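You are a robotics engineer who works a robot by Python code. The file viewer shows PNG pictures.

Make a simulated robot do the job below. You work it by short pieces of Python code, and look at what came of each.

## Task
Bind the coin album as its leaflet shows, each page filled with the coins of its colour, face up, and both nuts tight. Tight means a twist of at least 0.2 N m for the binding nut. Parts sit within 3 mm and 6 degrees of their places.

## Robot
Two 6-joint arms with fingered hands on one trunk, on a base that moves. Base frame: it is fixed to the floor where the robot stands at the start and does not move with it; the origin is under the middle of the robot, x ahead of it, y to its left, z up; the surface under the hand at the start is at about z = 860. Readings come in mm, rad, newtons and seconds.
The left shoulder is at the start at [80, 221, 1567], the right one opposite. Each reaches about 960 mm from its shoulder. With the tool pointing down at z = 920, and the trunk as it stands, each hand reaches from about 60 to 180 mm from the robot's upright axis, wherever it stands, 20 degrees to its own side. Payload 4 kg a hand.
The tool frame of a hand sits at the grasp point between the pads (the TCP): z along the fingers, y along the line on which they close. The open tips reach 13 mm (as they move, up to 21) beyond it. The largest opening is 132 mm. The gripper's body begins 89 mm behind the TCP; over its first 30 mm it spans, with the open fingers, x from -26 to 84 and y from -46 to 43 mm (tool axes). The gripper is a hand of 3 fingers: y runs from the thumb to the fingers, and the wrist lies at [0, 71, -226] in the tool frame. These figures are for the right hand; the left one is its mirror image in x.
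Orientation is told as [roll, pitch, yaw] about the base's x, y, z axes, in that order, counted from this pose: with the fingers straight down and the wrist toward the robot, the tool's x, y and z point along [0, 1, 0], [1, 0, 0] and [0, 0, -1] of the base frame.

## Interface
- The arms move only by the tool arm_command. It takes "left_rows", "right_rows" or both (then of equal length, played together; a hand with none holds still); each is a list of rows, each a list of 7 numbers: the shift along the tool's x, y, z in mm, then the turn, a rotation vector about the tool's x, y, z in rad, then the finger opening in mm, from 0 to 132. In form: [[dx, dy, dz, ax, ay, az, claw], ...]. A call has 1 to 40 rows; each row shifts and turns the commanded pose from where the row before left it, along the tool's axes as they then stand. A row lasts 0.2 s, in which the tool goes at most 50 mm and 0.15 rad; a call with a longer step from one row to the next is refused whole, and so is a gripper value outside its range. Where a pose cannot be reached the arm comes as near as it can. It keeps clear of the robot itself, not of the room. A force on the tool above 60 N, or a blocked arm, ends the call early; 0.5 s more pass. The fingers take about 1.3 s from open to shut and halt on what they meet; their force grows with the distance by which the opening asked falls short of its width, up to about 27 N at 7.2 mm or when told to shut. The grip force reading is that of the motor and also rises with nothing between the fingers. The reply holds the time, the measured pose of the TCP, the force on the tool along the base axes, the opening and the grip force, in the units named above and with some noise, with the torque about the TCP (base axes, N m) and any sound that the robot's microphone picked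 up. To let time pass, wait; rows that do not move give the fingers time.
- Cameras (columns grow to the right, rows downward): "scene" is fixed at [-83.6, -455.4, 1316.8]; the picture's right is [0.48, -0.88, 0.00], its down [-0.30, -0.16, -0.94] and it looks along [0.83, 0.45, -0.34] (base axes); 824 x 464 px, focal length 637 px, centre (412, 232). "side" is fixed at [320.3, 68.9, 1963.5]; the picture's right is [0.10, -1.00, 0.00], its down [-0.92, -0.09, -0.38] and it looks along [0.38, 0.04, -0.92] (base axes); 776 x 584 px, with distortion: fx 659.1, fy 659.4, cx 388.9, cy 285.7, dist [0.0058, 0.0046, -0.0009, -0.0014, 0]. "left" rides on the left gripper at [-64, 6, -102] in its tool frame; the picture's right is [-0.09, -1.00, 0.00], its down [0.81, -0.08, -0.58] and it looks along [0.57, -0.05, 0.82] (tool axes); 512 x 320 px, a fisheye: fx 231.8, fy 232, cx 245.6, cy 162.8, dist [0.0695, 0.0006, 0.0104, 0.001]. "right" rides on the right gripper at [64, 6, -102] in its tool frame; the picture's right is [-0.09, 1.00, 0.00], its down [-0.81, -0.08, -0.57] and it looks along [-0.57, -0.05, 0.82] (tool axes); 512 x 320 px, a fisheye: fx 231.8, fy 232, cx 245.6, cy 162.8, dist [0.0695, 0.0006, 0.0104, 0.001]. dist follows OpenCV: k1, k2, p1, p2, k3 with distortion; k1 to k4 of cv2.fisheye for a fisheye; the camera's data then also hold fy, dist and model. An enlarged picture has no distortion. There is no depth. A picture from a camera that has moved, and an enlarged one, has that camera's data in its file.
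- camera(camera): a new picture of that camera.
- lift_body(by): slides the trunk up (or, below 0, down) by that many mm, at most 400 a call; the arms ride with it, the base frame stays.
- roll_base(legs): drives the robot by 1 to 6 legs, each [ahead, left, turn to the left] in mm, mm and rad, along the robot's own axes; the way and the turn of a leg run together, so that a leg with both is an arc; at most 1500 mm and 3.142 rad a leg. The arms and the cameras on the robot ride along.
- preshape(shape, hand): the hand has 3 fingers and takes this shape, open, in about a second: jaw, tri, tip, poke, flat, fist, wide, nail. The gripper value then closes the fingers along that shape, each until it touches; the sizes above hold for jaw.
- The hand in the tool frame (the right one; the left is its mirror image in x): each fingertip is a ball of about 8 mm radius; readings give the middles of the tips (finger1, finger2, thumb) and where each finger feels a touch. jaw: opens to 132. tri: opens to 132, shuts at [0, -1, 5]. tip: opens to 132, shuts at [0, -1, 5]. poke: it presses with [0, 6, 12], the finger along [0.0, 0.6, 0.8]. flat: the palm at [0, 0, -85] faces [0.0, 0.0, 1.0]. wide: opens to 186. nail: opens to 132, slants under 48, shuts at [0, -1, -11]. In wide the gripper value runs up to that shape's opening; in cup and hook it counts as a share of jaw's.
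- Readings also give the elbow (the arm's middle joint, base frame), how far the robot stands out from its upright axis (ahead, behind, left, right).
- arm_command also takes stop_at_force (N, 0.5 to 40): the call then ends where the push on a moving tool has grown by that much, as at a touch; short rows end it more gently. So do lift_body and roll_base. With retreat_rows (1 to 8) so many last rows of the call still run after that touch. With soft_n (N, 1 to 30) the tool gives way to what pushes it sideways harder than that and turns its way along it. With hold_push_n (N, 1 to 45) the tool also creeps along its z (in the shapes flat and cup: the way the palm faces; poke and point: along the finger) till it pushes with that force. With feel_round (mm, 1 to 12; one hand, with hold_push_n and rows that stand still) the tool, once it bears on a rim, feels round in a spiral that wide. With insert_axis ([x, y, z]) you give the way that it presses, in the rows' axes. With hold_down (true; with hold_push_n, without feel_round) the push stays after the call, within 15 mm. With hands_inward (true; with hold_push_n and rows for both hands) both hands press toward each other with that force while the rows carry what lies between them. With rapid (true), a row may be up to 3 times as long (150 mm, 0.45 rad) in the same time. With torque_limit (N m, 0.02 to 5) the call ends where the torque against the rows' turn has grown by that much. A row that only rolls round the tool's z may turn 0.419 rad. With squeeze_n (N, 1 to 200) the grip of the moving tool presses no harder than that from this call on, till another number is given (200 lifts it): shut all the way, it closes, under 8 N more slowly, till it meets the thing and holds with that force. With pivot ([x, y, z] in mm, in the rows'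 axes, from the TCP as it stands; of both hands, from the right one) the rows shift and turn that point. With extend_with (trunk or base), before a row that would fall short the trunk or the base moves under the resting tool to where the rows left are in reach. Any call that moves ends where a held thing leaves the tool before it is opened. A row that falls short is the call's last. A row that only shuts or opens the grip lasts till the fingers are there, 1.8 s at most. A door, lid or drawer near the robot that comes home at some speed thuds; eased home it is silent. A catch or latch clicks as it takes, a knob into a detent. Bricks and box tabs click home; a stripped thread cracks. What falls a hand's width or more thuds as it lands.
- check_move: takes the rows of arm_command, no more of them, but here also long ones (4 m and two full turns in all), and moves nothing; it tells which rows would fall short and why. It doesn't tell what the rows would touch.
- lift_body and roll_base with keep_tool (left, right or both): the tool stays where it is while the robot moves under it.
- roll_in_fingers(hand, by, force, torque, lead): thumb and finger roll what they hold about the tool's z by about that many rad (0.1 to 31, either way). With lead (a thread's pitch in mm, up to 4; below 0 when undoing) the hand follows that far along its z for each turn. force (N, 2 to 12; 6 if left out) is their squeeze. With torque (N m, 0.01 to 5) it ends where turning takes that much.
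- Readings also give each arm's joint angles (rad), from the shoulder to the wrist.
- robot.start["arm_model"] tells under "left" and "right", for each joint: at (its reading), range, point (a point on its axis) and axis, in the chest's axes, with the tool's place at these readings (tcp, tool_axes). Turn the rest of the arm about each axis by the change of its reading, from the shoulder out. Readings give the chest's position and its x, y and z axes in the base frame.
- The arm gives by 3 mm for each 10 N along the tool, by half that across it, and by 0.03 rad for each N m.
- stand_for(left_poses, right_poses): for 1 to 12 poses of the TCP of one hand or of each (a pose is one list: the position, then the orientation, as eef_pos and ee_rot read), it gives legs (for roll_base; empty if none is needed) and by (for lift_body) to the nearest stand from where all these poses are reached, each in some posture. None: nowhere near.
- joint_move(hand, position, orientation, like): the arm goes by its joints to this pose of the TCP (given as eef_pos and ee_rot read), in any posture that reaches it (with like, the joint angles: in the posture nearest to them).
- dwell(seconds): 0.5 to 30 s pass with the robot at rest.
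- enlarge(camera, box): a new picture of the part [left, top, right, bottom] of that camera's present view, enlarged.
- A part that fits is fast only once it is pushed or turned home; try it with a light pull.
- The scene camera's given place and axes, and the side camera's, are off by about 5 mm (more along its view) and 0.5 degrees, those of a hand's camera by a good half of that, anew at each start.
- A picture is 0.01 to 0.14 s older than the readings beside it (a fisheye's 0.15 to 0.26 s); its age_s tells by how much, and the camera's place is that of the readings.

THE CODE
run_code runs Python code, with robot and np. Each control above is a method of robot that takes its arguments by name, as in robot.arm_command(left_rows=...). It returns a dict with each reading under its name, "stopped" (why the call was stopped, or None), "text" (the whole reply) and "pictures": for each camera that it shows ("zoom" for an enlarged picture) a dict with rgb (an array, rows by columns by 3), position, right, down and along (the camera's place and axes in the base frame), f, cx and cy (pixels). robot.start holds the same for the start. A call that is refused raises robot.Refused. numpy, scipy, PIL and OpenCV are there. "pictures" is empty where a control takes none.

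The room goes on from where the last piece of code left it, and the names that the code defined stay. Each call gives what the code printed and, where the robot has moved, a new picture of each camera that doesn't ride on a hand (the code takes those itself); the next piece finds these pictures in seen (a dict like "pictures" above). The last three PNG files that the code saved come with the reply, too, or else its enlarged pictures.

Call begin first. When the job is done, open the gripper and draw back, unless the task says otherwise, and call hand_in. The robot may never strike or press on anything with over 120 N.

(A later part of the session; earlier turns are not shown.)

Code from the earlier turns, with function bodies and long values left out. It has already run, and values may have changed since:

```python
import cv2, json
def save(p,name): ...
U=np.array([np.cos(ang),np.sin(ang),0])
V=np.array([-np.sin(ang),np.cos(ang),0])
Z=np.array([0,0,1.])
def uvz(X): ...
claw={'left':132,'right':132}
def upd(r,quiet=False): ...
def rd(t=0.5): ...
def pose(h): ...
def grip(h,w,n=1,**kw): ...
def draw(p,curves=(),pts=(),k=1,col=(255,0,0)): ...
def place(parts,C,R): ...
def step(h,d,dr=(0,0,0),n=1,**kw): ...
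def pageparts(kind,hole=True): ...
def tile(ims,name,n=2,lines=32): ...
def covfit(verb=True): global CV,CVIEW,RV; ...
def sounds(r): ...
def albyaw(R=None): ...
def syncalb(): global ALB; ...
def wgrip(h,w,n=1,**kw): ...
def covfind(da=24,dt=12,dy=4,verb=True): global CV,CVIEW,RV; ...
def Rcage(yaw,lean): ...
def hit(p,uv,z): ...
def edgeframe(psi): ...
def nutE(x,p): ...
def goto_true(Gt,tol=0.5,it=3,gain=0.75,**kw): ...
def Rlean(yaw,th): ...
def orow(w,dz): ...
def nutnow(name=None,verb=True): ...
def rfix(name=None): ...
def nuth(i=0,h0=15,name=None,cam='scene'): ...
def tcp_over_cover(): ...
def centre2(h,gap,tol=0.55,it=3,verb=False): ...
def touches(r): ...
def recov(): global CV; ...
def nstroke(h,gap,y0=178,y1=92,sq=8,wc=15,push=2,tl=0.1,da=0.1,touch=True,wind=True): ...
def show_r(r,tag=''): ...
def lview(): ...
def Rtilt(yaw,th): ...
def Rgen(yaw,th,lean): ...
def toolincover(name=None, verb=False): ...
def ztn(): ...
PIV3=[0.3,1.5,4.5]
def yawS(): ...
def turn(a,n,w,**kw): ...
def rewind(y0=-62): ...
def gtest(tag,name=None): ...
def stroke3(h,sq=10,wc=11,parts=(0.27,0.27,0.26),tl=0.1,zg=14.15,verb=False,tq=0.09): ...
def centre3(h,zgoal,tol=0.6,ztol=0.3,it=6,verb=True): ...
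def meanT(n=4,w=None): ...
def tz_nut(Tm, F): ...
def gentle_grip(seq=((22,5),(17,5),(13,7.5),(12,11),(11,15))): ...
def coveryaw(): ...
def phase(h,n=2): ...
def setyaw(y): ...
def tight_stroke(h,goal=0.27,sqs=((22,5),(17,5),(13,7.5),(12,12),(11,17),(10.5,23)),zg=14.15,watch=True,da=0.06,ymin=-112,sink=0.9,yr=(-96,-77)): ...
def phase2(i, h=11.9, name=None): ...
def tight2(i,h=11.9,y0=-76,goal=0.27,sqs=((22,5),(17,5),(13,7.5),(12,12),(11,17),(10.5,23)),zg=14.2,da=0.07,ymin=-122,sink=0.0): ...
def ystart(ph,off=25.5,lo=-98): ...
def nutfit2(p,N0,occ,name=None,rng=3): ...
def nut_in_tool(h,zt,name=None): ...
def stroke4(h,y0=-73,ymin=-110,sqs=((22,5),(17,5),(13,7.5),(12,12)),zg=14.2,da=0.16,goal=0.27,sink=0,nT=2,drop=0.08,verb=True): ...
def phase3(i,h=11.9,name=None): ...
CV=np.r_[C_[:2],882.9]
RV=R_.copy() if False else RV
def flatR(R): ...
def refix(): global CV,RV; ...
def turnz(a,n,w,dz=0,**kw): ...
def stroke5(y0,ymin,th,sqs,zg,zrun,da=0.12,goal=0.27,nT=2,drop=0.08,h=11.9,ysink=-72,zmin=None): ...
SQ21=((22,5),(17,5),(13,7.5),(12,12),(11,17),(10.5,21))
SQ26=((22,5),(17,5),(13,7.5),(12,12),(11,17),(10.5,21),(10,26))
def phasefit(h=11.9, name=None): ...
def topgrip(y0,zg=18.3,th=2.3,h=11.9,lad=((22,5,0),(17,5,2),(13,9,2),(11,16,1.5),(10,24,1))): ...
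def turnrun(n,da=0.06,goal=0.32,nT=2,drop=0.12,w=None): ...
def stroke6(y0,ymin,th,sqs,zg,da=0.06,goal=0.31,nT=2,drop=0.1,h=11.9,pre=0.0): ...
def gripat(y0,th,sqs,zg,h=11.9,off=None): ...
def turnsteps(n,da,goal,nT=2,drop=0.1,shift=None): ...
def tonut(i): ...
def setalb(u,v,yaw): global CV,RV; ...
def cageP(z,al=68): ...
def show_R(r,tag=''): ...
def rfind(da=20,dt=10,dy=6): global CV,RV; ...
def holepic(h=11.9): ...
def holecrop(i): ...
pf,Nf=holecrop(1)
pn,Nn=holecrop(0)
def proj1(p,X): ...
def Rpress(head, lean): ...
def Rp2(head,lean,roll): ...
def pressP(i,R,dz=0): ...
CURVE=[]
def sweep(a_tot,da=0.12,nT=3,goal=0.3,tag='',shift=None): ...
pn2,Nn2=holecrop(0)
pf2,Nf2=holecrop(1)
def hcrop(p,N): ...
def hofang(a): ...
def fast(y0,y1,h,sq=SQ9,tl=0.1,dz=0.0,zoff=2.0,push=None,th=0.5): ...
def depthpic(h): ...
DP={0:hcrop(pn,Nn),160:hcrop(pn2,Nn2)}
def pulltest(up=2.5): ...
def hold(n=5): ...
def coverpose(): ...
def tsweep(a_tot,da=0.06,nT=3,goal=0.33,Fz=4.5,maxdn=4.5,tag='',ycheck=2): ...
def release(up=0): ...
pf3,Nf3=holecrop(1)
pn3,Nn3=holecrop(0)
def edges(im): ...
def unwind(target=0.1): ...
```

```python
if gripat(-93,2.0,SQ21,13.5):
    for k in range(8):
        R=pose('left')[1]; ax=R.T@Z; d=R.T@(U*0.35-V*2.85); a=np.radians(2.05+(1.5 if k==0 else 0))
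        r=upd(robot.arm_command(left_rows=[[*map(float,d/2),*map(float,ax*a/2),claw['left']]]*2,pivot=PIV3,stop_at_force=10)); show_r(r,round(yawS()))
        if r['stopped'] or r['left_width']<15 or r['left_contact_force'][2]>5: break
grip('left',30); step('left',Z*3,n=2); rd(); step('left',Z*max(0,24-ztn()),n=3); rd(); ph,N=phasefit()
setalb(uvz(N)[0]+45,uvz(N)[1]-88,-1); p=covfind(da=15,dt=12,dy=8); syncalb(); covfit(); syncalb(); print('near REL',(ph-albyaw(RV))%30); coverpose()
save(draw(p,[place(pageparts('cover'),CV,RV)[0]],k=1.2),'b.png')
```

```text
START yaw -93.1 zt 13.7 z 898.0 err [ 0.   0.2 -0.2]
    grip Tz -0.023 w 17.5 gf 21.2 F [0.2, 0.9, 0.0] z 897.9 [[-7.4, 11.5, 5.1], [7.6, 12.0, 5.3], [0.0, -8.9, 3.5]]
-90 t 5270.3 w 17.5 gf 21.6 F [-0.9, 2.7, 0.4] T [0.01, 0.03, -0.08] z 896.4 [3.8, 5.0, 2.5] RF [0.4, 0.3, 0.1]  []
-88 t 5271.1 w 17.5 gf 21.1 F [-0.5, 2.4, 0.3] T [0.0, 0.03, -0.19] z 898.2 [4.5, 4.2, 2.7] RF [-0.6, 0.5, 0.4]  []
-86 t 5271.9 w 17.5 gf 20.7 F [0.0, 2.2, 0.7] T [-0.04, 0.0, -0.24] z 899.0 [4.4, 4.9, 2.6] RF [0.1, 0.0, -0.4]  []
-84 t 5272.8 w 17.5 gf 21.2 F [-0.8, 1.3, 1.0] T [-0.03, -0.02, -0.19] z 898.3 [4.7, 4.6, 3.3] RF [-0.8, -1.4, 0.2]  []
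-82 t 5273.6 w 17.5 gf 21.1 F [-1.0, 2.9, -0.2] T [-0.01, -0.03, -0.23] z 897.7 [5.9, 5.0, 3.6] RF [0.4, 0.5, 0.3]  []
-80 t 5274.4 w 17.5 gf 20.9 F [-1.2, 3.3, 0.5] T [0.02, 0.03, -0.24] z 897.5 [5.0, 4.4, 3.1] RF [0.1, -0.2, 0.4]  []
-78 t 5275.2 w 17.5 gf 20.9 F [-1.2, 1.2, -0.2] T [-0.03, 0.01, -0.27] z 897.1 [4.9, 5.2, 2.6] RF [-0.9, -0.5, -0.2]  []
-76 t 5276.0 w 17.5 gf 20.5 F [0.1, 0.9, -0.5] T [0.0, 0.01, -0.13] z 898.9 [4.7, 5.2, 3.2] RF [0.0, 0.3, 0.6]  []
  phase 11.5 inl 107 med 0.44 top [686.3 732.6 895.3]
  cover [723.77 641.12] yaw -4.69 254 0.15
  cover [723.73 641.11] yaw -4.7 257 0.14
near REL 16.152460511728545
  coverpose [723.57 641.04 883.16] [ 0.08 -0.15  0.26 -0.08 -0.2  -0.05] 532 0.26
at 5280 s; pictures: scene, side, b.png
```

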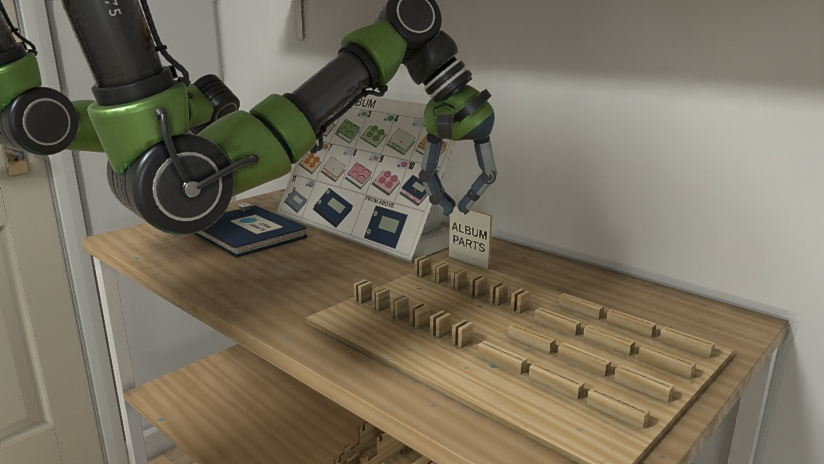

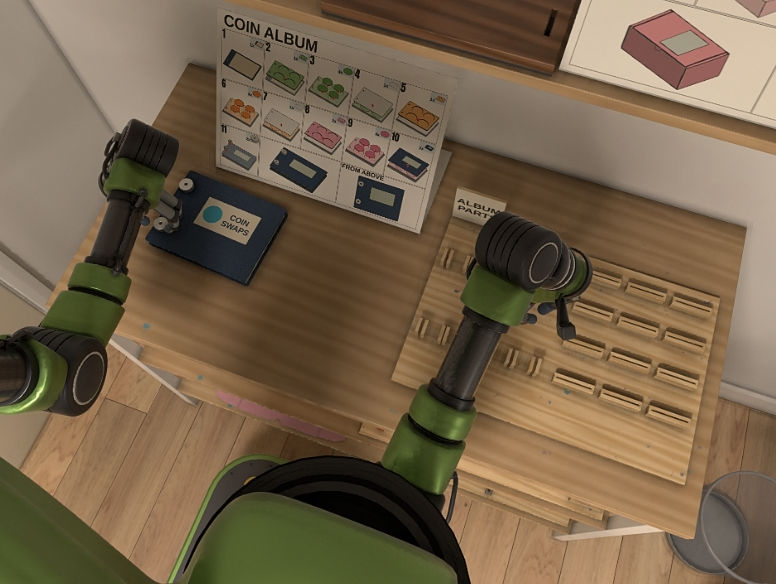

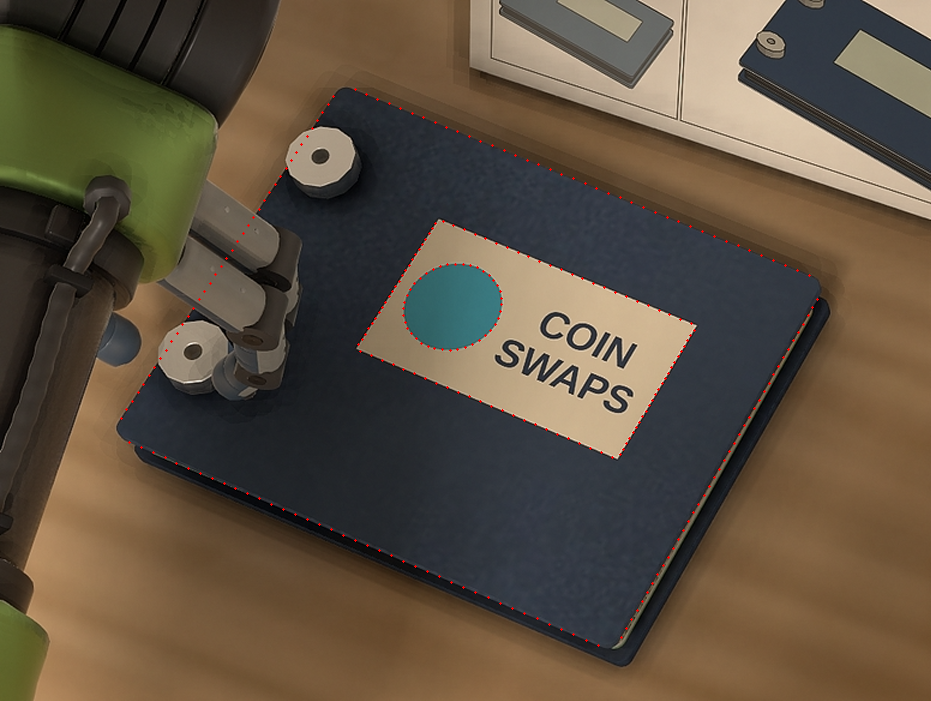

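```python
ph,_=tonut(1); print('far REL',(ph-albyaw(RV))%30)
# far: theta_rel -178.8 ; vertex = theta_abs mod 45
th=-178.8+albyaw(RV); y0=th+90-18; print(y0)
if gripat(y0,2.0,SQ26,13.4):
    r=step('left',-Z*1.6,n=2); show_r(r,'dn')
    print(turnsteps(7,-0.03,0.33,nT=4,shift=-Z*0.3))
    for k in range(4):
        Tm,r=meanT(2)
        if Tm[2]>-0.1: break
        turn(min(0.06,max(0.02,(-Tm[2]-0.05)/2.6)),2,claw['left'])
    release(3)
else: release()
```

```text
  phase 26.5 inl 106 med 0.12 top [776.3 725.2 895.3]
far REL 1.2146623907410259
-111.50035822922169
START yaw -111.6 zt 13.7 z 898.0 err [-0.1 -0.3 -0.3]
    grip Tz -0.037 w 18.2 gf 18.3 F [-0.3, -0.4, 0.3] z 897.6 [[-7.1, 12.0, 3.8], [8.3, 12.7, 4.5], [-0.5, -8.5, 2.2]]
dn t 5300.6 w 18.3 gf 18.6 F [1.1, 0.6, 1.4] T [-0.01, 0.04, -0.05] z 898.4 [3.7, 4.6, 2.7] RF [0.0, 1.1, 0.7]  []
    -110.2 Tz -0.066 w 18.5 gf 25.5 F [0.1, 0.7, 0.9] z 898.0 [(-8.2, 4.4), (7.9, 4.6), (-0.6, 3.8)] RF [-0.5, -1.0, -0.4]  []
    -108.5 Tz -0.166 w 18.6 gf 25.3 F [-0.5, 2.2, 2.7] z 897.9 [(-8.4, 3.7), (8.5, 5.6), (-1.1, 3.9)] RF [-0.7, -0.1, -1.0]  []
    -106.9 Tz -0.21 w 18.9 gf 26.3 F [-0.8, 2.7, 2.2] z 897.9 [(-8.0, 4.6), (7.1, 4.2), (-1.2, 3.7)] RF [-0.9, 0.7, 0.1]  []
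    -105.3 Tz -0.264 w 19.1 gf 25.8 F [-0.4, 1.6, 1.5] z 896.5 [(-8.0, 4.0), (8.8, 3.6), (-0.6, 2.8)] RF [0.7, -0.2, -0.4]  []
    -103.7 Tz -0.294 w 19.1 gf 26.1 F [-0.5, -0.4, 2.8] z 896.5 [(-7.2, 3.8), (8.9, 4.2), (-1.6, 3.2)] RF [-0.2, -0.2, 0.2]  []
    -101.6 Tz -0.256 w 19.1 gf 26.1 F [-1.9, 1.4, 3.4] z 896.4 [(-7.3, 3.9), (9.1, 4.0), (-1.5, 3.2)] RF [-0.2, 0.4, -0.6]  []
    -99.9 Tz -0.214 w 19.2 gf 26.2 F [-0.9, -0.7, 2.9] z 896.4 [(-8.4, 4.5), (9.1, 3.6), (-0.4, 3.0)] RF [1.3, -0.5, 0.2]  []
('ok', 0.294)
  phase 4.4 inl 99 med 0.2 top [776.8 725.6 895.3]
  cover [724.1  640.83] yaw -4.6 232 0.13
  REL 9.0
at 5323 s; pictures: scene, side, a.png
```

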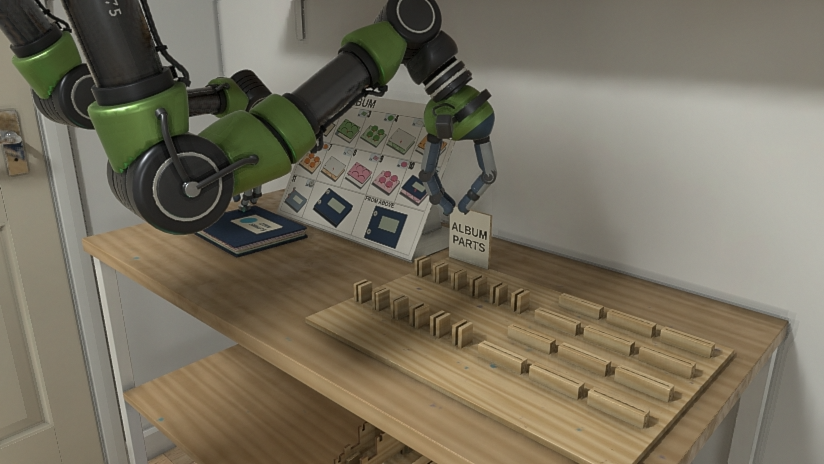

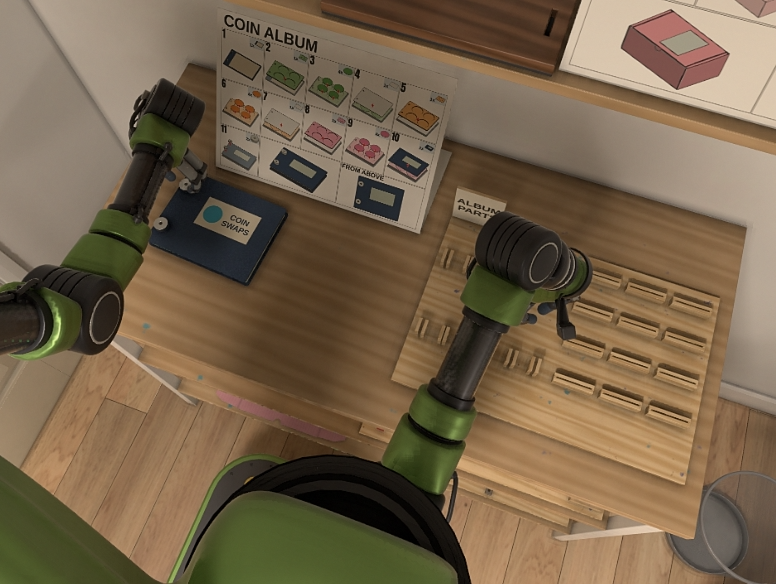

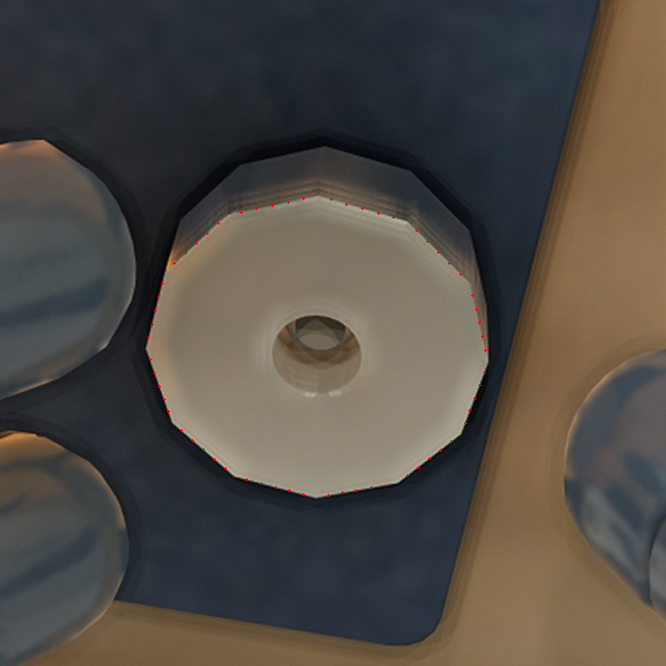

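```python
import inspect
print(SQ26)
r=robot.dwell(seconds=0.5)
print(r['text'])
```

```text
((22, 5), (17, 5), (13, 7.5), (12, 12), (11, 17), (10.5, 21), (10, 26))
t: 5323.7
left_eef_pos: [933.0, 515.3, 911.0]
left_ee_rot: [0.005, -0.047, -1.821]
left_contact_force: [-0.4, -1.1, -1.0]
left_mean force: [-0.35, -0.1, -0.24]
left_wrist_torque: [0.0, -0.02, 0.0]
left_width: 30.3
left_gripper_force: 0.1
left_shape: jaw
left_fingertips: [[-12.1, 23.2, 5.1], [12.5, 23.2, 4.9], [0.0, -25.2, 4.5]]
left_joint angles: [0.113, 0.367, 0.0, 1.216, -0.649, -1.508, -1.663]
left_elbow: [573.2, 505.6, 1176.4]
right_eef_pos: [679.1, -111.3, 1057.6]
right_ee_rot: [0.005, -0.003, 1.849]
right_contact_force: [0.6, 0.2, -1.3]
right_mean force: [-0.08, -0.24, 0.07]
right_wrist_torque: [0.01, 0.01, 0.03]
right_width: 3.6
right_gripper_force: 0.0
right_shape: jaw
right_fingertips: [[12.5, 9.3, 6.0], [-12.2, 10.1, 5.8], [0.1, -10.9, 3.7]]
right_joint angles: [0.126, 0.099, 0.0, 2.009, 2.608, 1.628, 0.747]
right_elbow: [363.4, 74.4, 1143.1]
trunk travel left (down, up): [-764.0, 76.0]
robot x, y, heading: [272.5, 332.0, -0.249]
stands out: [634.0, 290.0, 406.0, 384.0]
chest position: [276.1, 332.3, 1511.3]
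chest axes: [[0.9681, -0.2507, -0.0025], [0.2507, 0.9681, 0.0], [0.0024, -0.0006, 1.0]]
at 5324 s; pictures: scene, side
```

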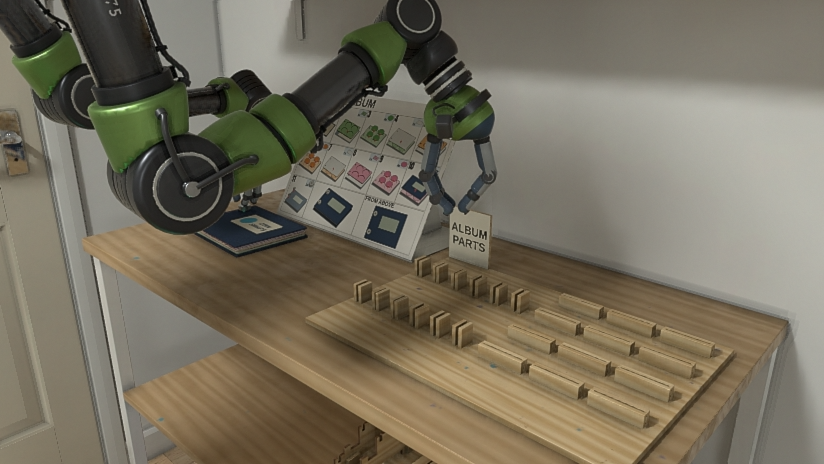

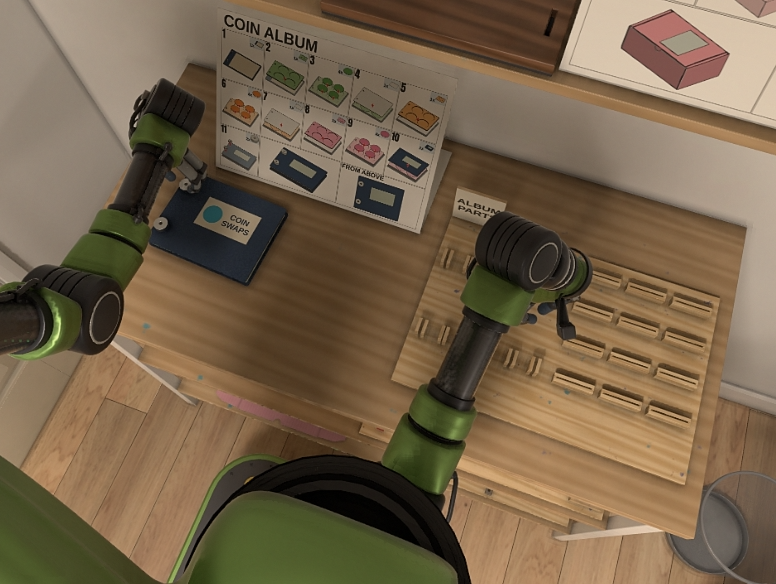

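```python
print(tonut(1))
ok=gripat(-68,2.0,SQ26,13.6)
if ok:
    s,dn=tsweep(26,da=0.035,goal=0.40,Fz=5.5,maxdn=3.5,tag='far retight')
    print(s,dn)
    unwind(); release(dn)
else:
    release(0)
```

```text
phase 4.5 inl 104 med 0.19 top [776.2 726.1 895.3]
(np.float64(4.481227948860175), array([931.53, 511.82, 895.34]))
START yaw -68.0 zt 13.7 z 898.0 err [ 0.1  0.3 -0.1]
    grip Tz 0.057 w 18.9 gf 25.9 F [0.0, 0.6, 1.1] z 897.7 [[-8.0, 11.2, 4.3], [7.6, 13.8, 4.8], [-0.1, -8.9, 3.6]]
    -69.6 Tz 0.12 w 19.1 gf 26.2 F [1.3, -0.3, 2.3] z 897.2 [3.9, 4.4, 3.3] alb -4.6  []
    -71.2 Tz 0.188 w 19.1 gf 25.8 F [2.2, 0.6, 2.7] z 897.1 [3.7, 3.6, 2.9] alb -4.6  []
    -73.2 Tz 0.25 w 19.4 gf 25.9 F [1.7, -0.1, 4.3] z 896.8 [4.8, 4.7, 2.2] alb -4.6  []
    -75.6 Tz 0.29 w 19.4 gf 26.2 F [1.3, 0.3, 4.6] z 896.8 [3.9, 4.3, 3.0] alb -4.7  []
    -77.3 Tz 0.29 w 19.4 gf 26.1 F [2.4, -0.9, 4.4] z 896.8 [4.0, 3.9, 2.4] alb -4.7  []
    -79.3 Tz 0.315 w 19.4 gf 26.1 F [1.6, -0.5, 4.0] z 896.8 [3.4, 3.2, 2.8] alb -4.7  []
    -81.2 Tz 0.348 w 19.5 gf 26.5 F [0.6, -1.3, 4.7] z 896.8 [4.1, 3.5, 2.6] alb -4.7  []
    -83.3 Tz 0.353 w 18.8 gf 25.8 F [0.1, -0.1, 4.5] z 896.8 [4.3, 3.6, 2.7] alb -4.7  []
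    -85.2 Tz 0.342 w 18.8 gf 25.4 F [1.2, -1.4, 3.8] z 896.8 [4.1, 4.1, 1.8] alb -4.7  []
    -86.9 Tz 0.345 w 18.9 gf 26.4 F [0.8, -0.4, 3.8] z 896.8 [4.2, 3.7, 3.0] alb -4.8  []
    -89.8 Tz 0.028 w 18.5 gf 25.4 F [-3.2, 1.1, 5.4] z 896.2 [3.4, 3.8, 2.6] alb -4.8  []
    -91.8 Tz 0.07 w 18.4 gf 26.0 F [-3.2, 1.7, 5.1] z 896.7 [1.8, 3.3, 3.0] alb -4.9  []
    -93.5 Tz 0.11 w 17.8 gf 26.3 F [-3.0, 1.0, 4.6] z 896.7 [3.0, 3.5, 3.4] alb -4.9  []
ok 3.5
   unwound 0.075 -92.4
  phase 24.9 inl 101 med 0.15 top [778.4 724.  895.3]
  cover [725.36 640.78] yaw -5.69 245 0.14
  REL 0.6
at 5375 s; pictures: scene, side, a.png
```

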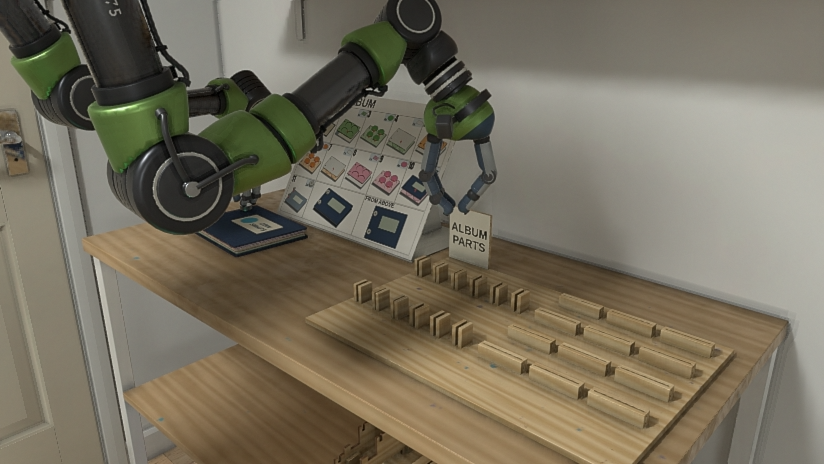

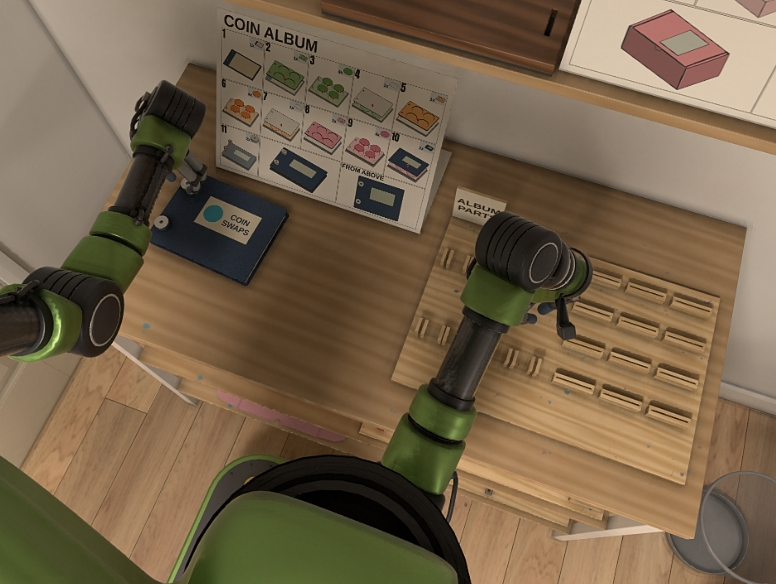

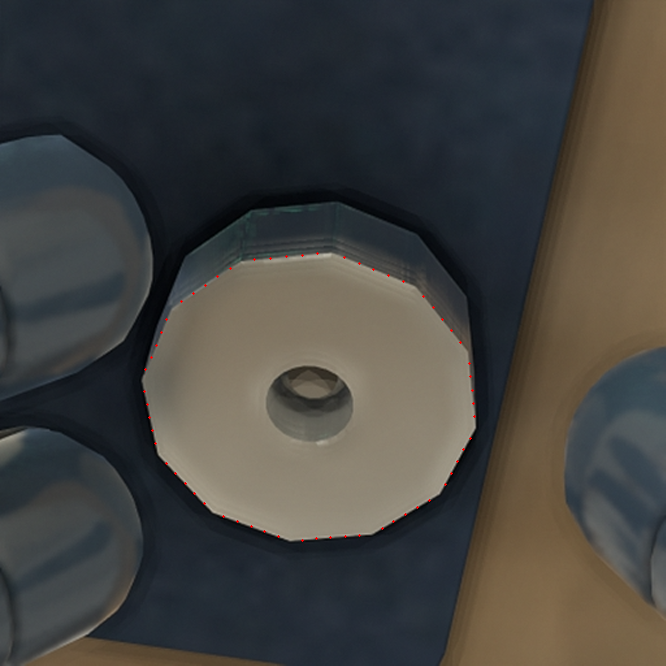

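```python
print(tonut(1))
ok=gripat(-77,2.0,SQ26,13.6)
if ok:
    s,dn=tsweep(18,da=0.035,goal=0.37,Fz=5.5,maxdn=3.5,tag='far retight2')
    print(s,dn)
    unwind(); release(dn)
else:
    release(0)
```

```text
phase 24.9 inl 100 med 0.23 top [779.5 723.8 894.5]
(np.float64(24.895827413752286), array([934.13, 508.83, 894.47]))
START yaw -76.9 zt 13.5 z 897.8 err [-0.3  0.2  0.1]
    grip Tz 0.07 w 18.3 gf 26.6 F [0.4, -0.6, 0.4] z 897.4 [[-8.4, 11.0, 4.1], [8.3, 13.0, 4.2], [0.3, -8.8, 3.2]]
    -78.6 Tz 0.155 w 18.3 gf 26.1 F [1.1, -1.0, 1.9] z 897.0 [3.6, 4.6, 3.7] alb -5.7  []
    -80.5 Tz 0.23 w 18.3 gf 26.2 F [2.5, -0.5, 3.2] z 896.9 [3.4, 5.1, 3.0] alb -5.9  []
    -82.5 Tz 0.348 w 18.3 gf 26.4 F [2.3, -0.8, 1.9] z 896.9 [4.0, 5.4, 2.7] alb -5.9  []
    -84.4 Tz 0.355 w 18.3 gf 26.0 F [1.8, 0.2, 5.6] z 895.9 [4.4, 3.6, 3.2] alb -5.9  []
    -86.1 Tz 0.353 w 18.4 gf 26.3 F [0.8, -0.1, 4.7] z 895.9 [3.8, 4.0, 2.4] alb -5.9  []
    -88.9 Tz 0.188 w 14.8 gf 23.3 F [-0.6, 3.1, 3.7] z 896.4 [None, 5.2, 6.3] alb -6.6  []
    -90.8 Tz 0.132 w 10.9 gf 6.4 F [-4.6, 3.6, 14.0] z 897.7 [None, 5.0, 2.8] alb -6.6  []
soft 3.5
   unwound 0.01 -89.3
  phase 23.4 inl 106 med 0.39 top [783.6 722.8 895.3]
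  cover [728.14 640.7 ] yaw -7.06 235 0.13
  REL 0.5
at 5418 s; pictures: scene, side, a.png
```

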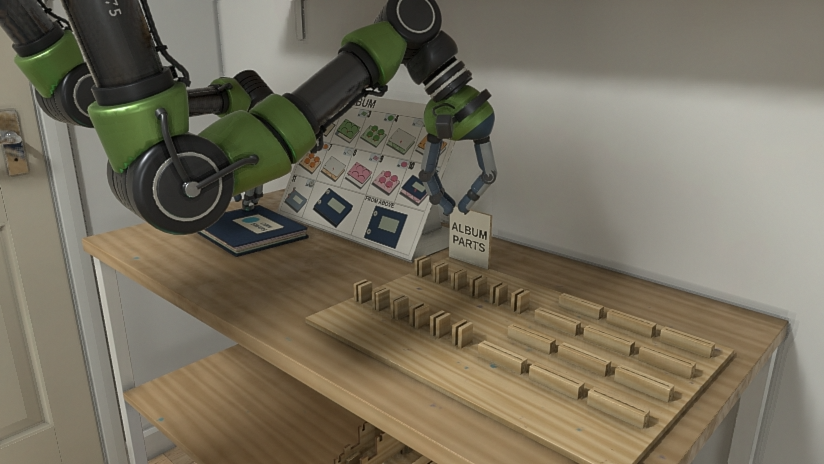

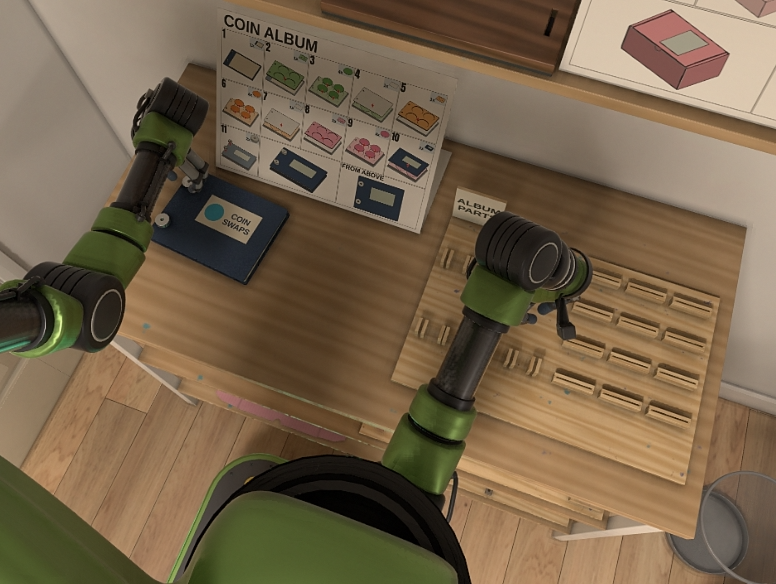

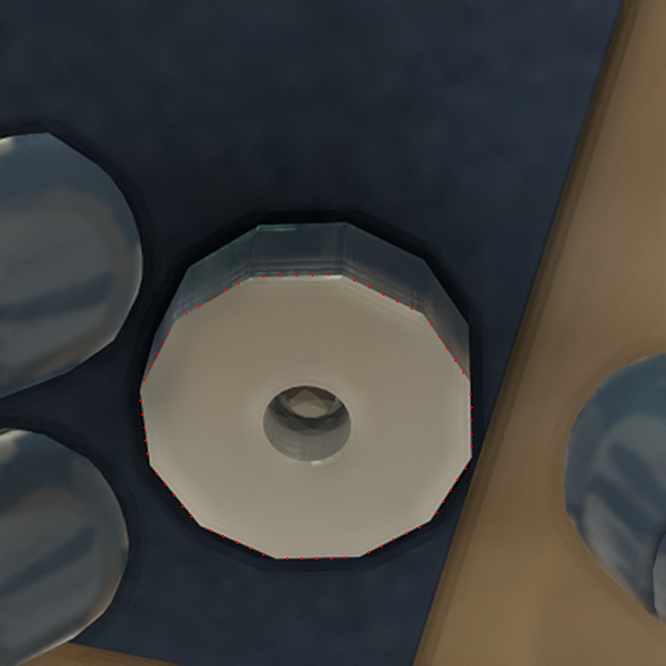

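```python
for nm,a in (('near stop',(pn,Nn)),('near -160',(pn2,Nn2)),('near now',(pn3,Nn3)),('far -137',(pf,Nf)),('far -156',(pf2,Nf2)),('far now',(pf3,Nf3))):
    d=a[1]-a[0]['position']; d/=np.linalg.norm(d); ca=-d[2]; sa=np.sqrt(1-ca**2); t,e,de=edges(hcrop(*a))
    im=hcrop(*a).astype(float).mean(2); row=im[295:305].mean(0); g=np.gradient(np.convolve(row,np.ones(5)/5,'same'))
    l=50+np.argmin(g[50:90]); r_=515+np.argmax(g[515:560]); s=70.2
    print(nm,'sin',round(sa,4),'hole width',r_-l,t,e,de,'D',round(((3.37+2.05)*ca-de/s)/sa,3))
tile([hcrop(*a) for a in ((pn,Nn),(pn2,Nn2),(pn3,Nn3),(pf,Nf),(pf2,Nf2),(pf3,Nf3))],'a.png',n=3,lines=50)
print(list(DP.keys()))
tile(list(DP.values()),'b.png',n=3,lines=50)
```

```text
near stop sin 0.5011 hole width 471 92.5 265.4 172.9 D 4.445
near -160 sin 0.5021 hole width 467 93.9 256.1 162.2 D 4.733
near now sin 0.5098 hole width 475 95.2 267.0 171.8 D 4.346
far -137 sin 0.4984 hole width 475 93.8 267.3 173.5 D 4.469
far -156 sin 0.5007 hole width 475 92.9 267.2 174.2 D 4.414
far now sin 0.4948 hole width 475 91.1 272.1 181.0 D 4.308
[0, 160, 445, 900, 1255, 'b1434', 'b1255', 'b720', 'b270']
at 5418 s; pictures: a.png, b.png
```

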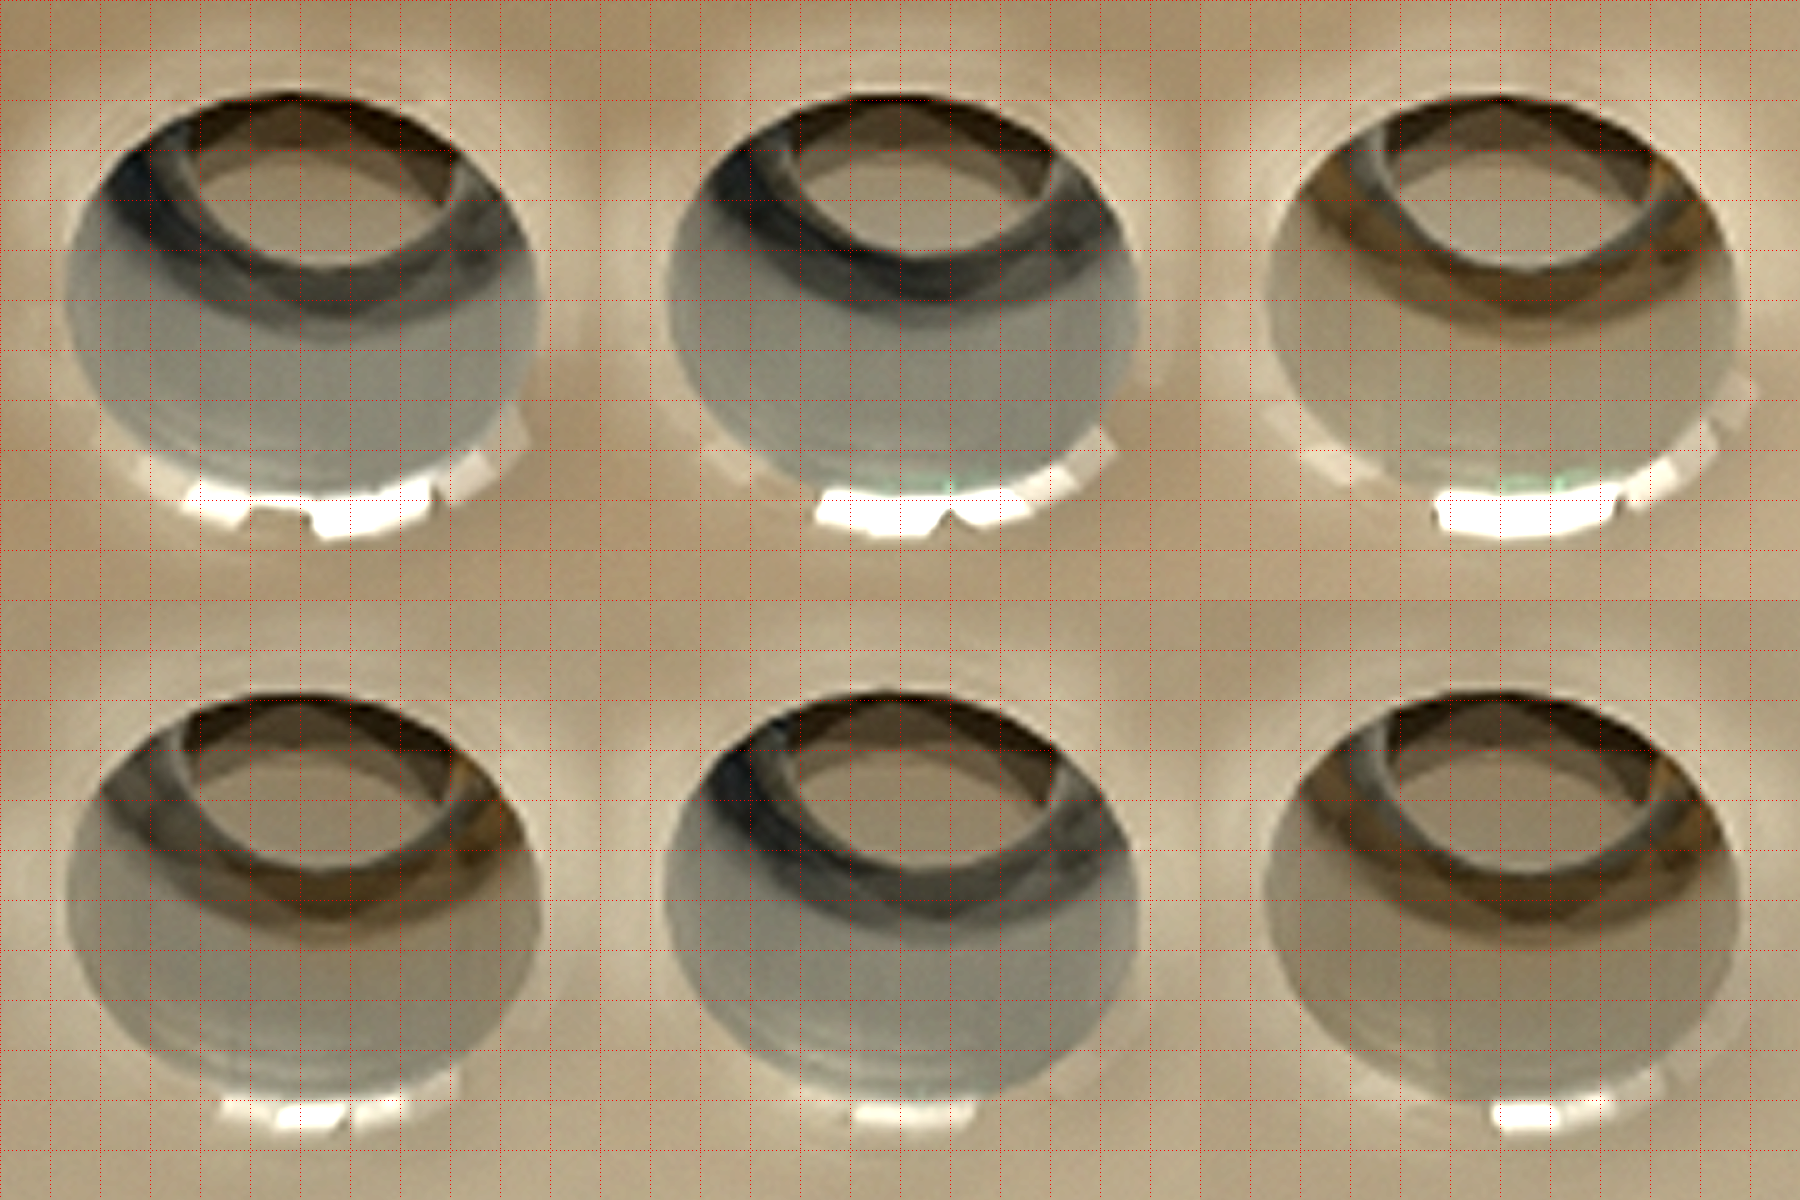

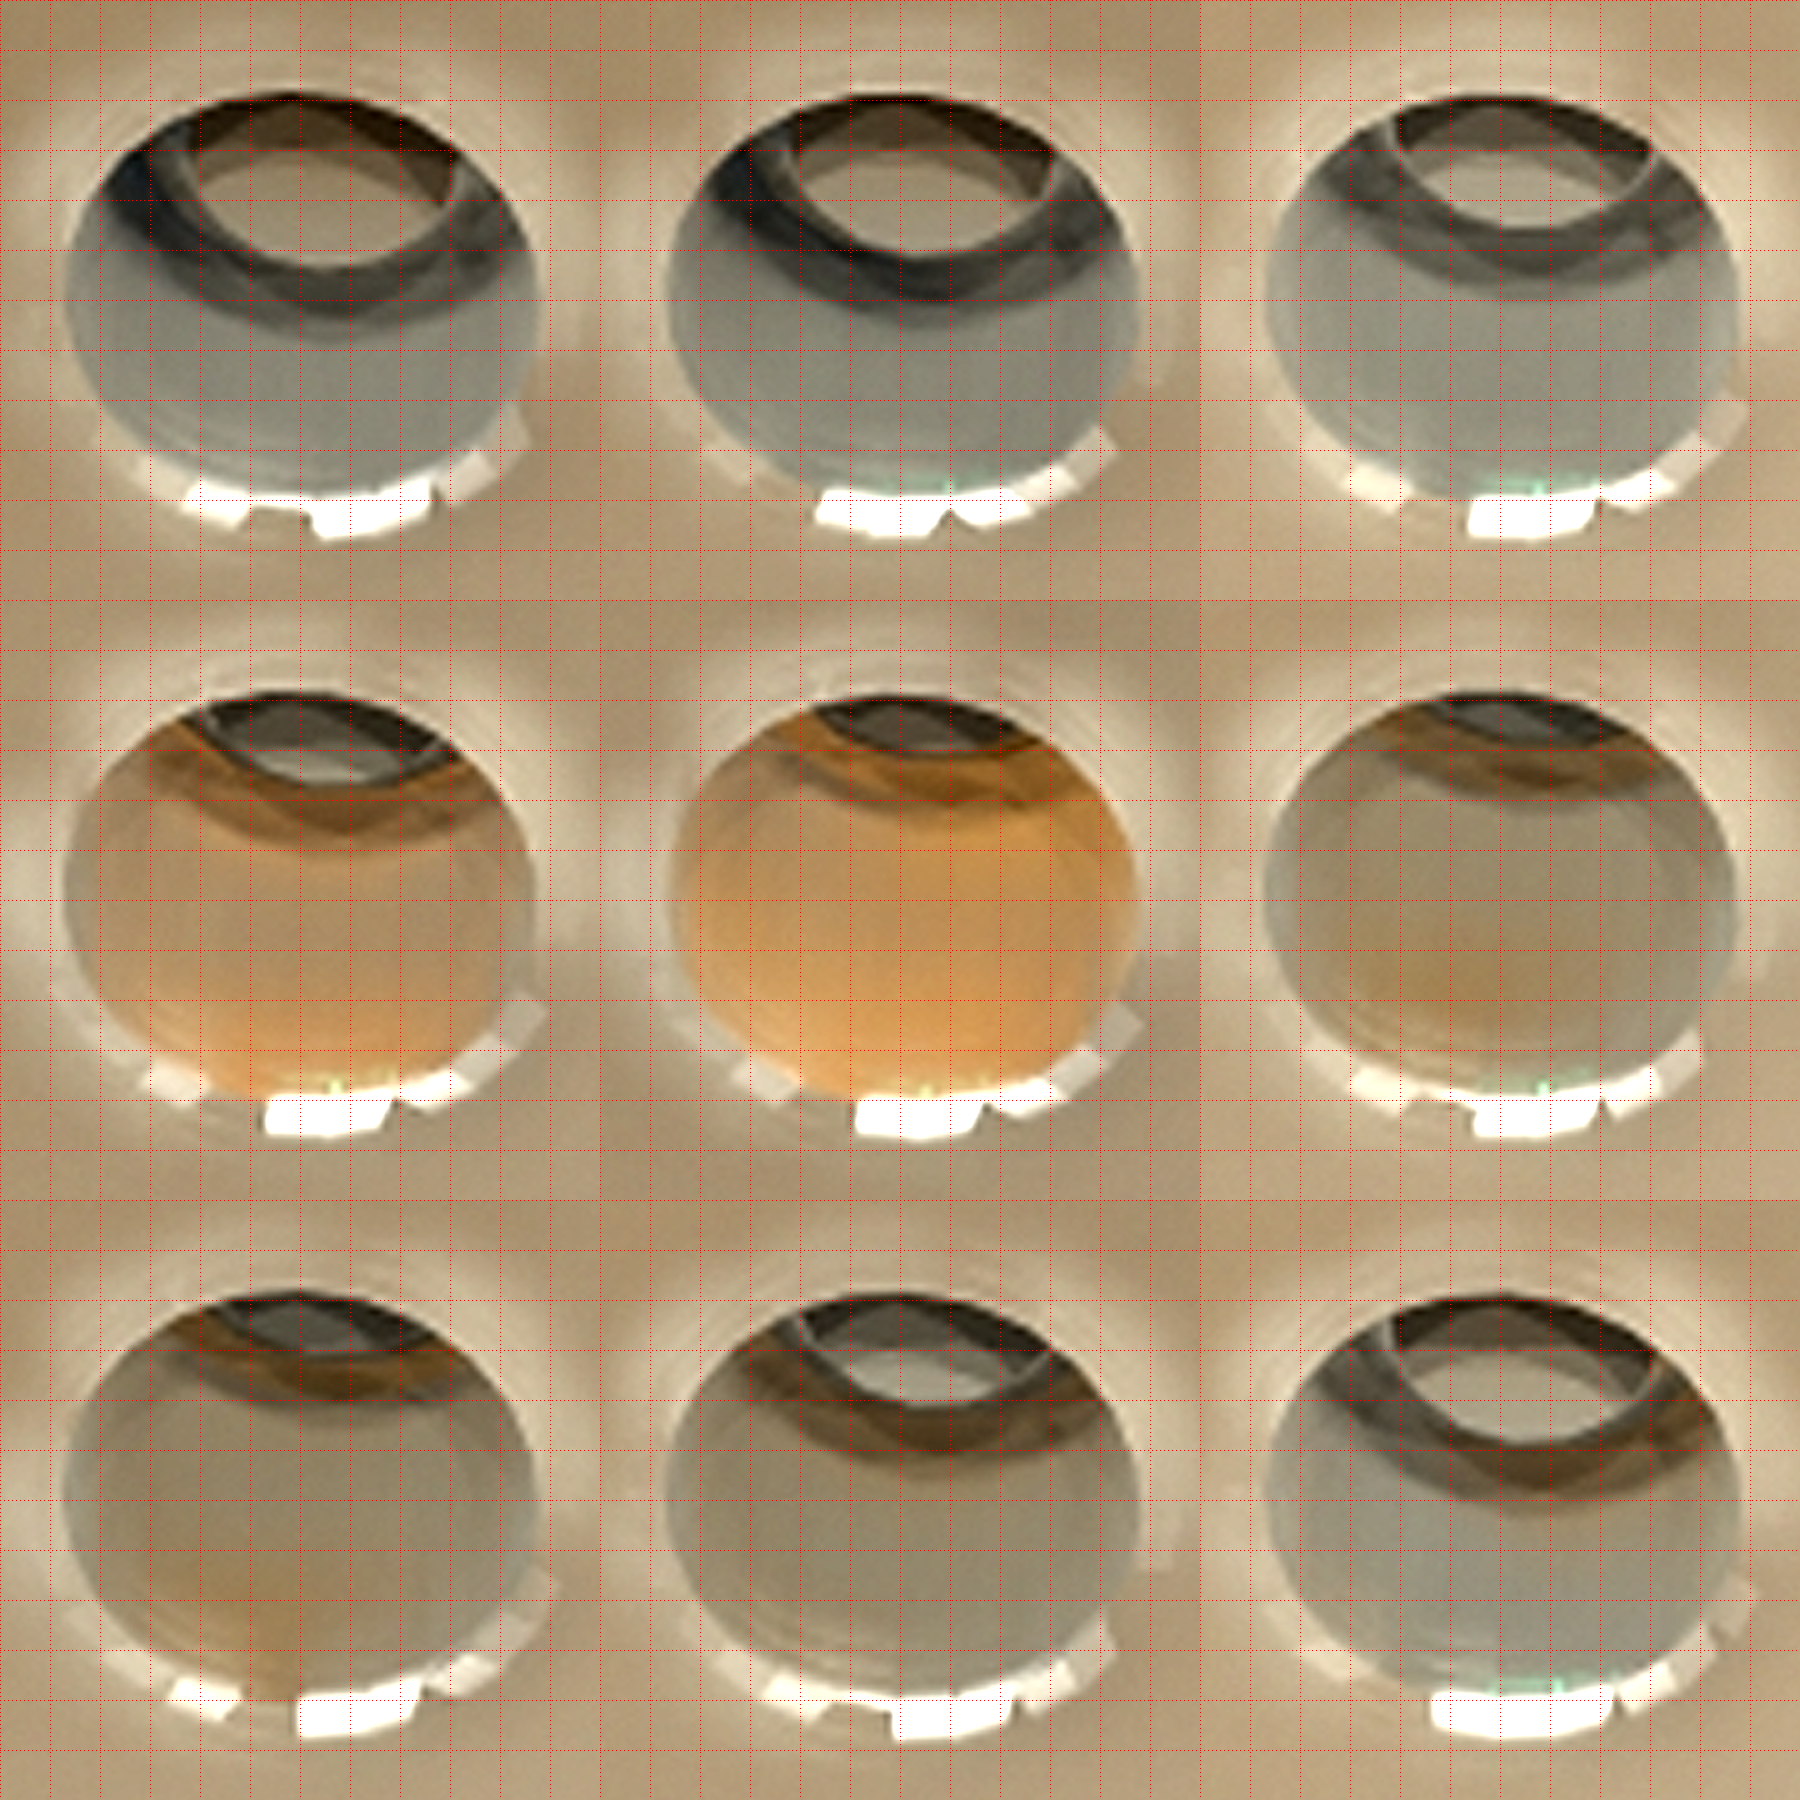

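```python
def xsweep(n,da,nT=3,goal=0.42,Fz=4.5,maxdn=3.5,tag='',dn=0):
    out=[]; y0=albyaw(RV); r2=hold(3); s='ok'
    for k in range(n):
        f=r2['left_mean force'][2] if 'left_mean force' in r2 else r2['left_contact_force'][2]; dz=0
        if f<Fz and dn<maxdn and pose('left')[0][2]>896.9: dz=min(0.5 if k else 1.0,maxdn-dn); dn+=dz
        r=turnz(da,2,claw['left'],-dz,torque_limit=0.3); Tm,r2=meanT(nT); tz=(nT*Tm[2]+r['left_wrist_torque'][2])/(nT+1)
        try: _,ph,inl=nut_in_tool(11.9,ztn())
        except Exception as e: ph,inl=np.nan,0
        covfit(False); out.append((yawS(),tz))
        print('   ',round(yawS(),1),'Tz',round(tz,3),'ph',round(float(ph),1),inl,'w',r2['left_width'],'F',r2['left_contact_force'],'z',r2['left_eef_pos'][2],[x and x[2] for x in (r2.get('left_touch') or [])],'alb',round(albyaw(RV),1),(r['stopped'] or '')[:100],sounds(r)[:-1])
        if r['stopped']: s='stopped'
        elif r2['left_width']<16.5: s='soft'
        elif np.sign(da)*tz>goal: s='tight'
        elif abs(albyaw(RV)-y0)>6: s='album'
        if s!='ok': break
    CURVE.append((tag,out)); return s,dn
def unwind2(target=0.1):
    for k in range(6):
        Tm,r=meanT(2)
        if abs(Tm[2])<target: break
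        turn(-np.sign(Tm[2])*min(0.06,max(0.02,(abs(Tm[2])-0.05)/2.6)),2,claw['left'])
    print('   unwound',Tm[2].round(3),round(yawS(),1))
ph,_=tonut(0); print('near REL',(ph-albyaw(RV))%30, albyaw(RV))
if gripat(-84,2.0,SQ26,13.8):
    s,dn=xsweep(13,-0.03,tag='near back c2'); print(s,dn)
    unwind2(); release(dn)
else: release()
```

```text
  phase 9.9 inl 105 med 0.23 top [694.7 733.6 895.3]
near REL 16.928014491403452 -7.059821768979398
START yaw -84.3 zt 13.8 z 898.1 err [-0.2 -0.2 -0. ]
    grip Tz -0.09 w 17.0 gf 25.9 F [-1.4, 0.4, 9.3] z 901.8 [[-6.9, 9.7, 10.8], [7.4, 11.7, 10.0], [-2.8, -10.4, 8.8]]
    -83.2 Tz -0.252 ph 9.5 45 w 17.0 F [-1.1, 0.5, 8.8] z 901.9 [10.8, 9.2, 9.8] alb -7.1  []
    -81.6 Tz -0.28 ph 13.8 41 w 17.0 F [-2.9, -0.1, 11.5] z 901.8 [11.0, 10.5, 9.3] alb -7.1  []
    -79.8 Tz -0.26 ph 13.2 44 w 16.7 F [-2.2, 0.0, 10.8] z 902.6 [11.2, 9.3, 9.6] alb -7.0  []
    -78.2 Tz -0.255 ph 16.5 43 w 16.6 F [-1.7, 0.0, 11.8] z 902.7 [11.0, 10.2, 9.7] alb -7.0  []
    -76.4 Tz -0.26 ph 18.7 43 w 16.6 F [-2.5, -0.7, 11.9] z 902.7 [10.8, 10.3, 9.6] alb -7.0  []
    -74.2 Tz -0.242 ph 20.6 45 w 16.6 F [-1.1, 0.7, 10.2] z 902.7 [11.3, 10.3, 9.7] alb -6.9  []
    -72.4 Tz -0.25 ph 21.0 45 w 16.6 F [-0.9, 1.2, 10.3] z 902.7 [10.4, 10.1, 9.9] alb -6.9  []
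    -71.0 Tz -0.26 ph 22.8 46 w 16.5 F [-0.1, 0.9, 11.2] z 902.8 [12.1, 9.7, 10.7] alb -6.9  []
    -69.5 Tz -0.25 ph 24.0 45 w 16.5 F [-1.1, 1.4, 11.5] z 902.8 [11.2, 9.4, 10.1] alb -6.8  []
    -67.7 Tz -0.232 ph 25.9 47 w 16.5 F [0.1, -0.9, 10.4] z 902.8 [11.9, 11.0, 10.3] alb -6.8  []
    -66.0 Tz -0.235 ph 28.3 46 w 16.6 F [0.4, -1.4, 11.2] z 902.8 [10.7, 9.9, 10.3] alb -6.8  []
    -64.1 Tz -0.222 ph 29.0 45 w 16.6 F [0.6, -1.5, 10.2] z 902.8 [11.1, 9.5, 10.4] alb -6.7  []
    -62.2 Tz -0.225 ph 1.0 44 w 16.6 F [-0.8, -0.1, 10.0] z 902.8 [10.7, 10.4, 9.9] alb -6.7  []
ok 0
   unwound 0.085 -65.0
  phase 0.4 inl 105 med 0.24 top [694.6 733.5 894.5]
  cover [728.88 641.16] yaw -6.67 256 0.15
  REL 7.1
at 5473 s; pictures: scene, side, a.png
```

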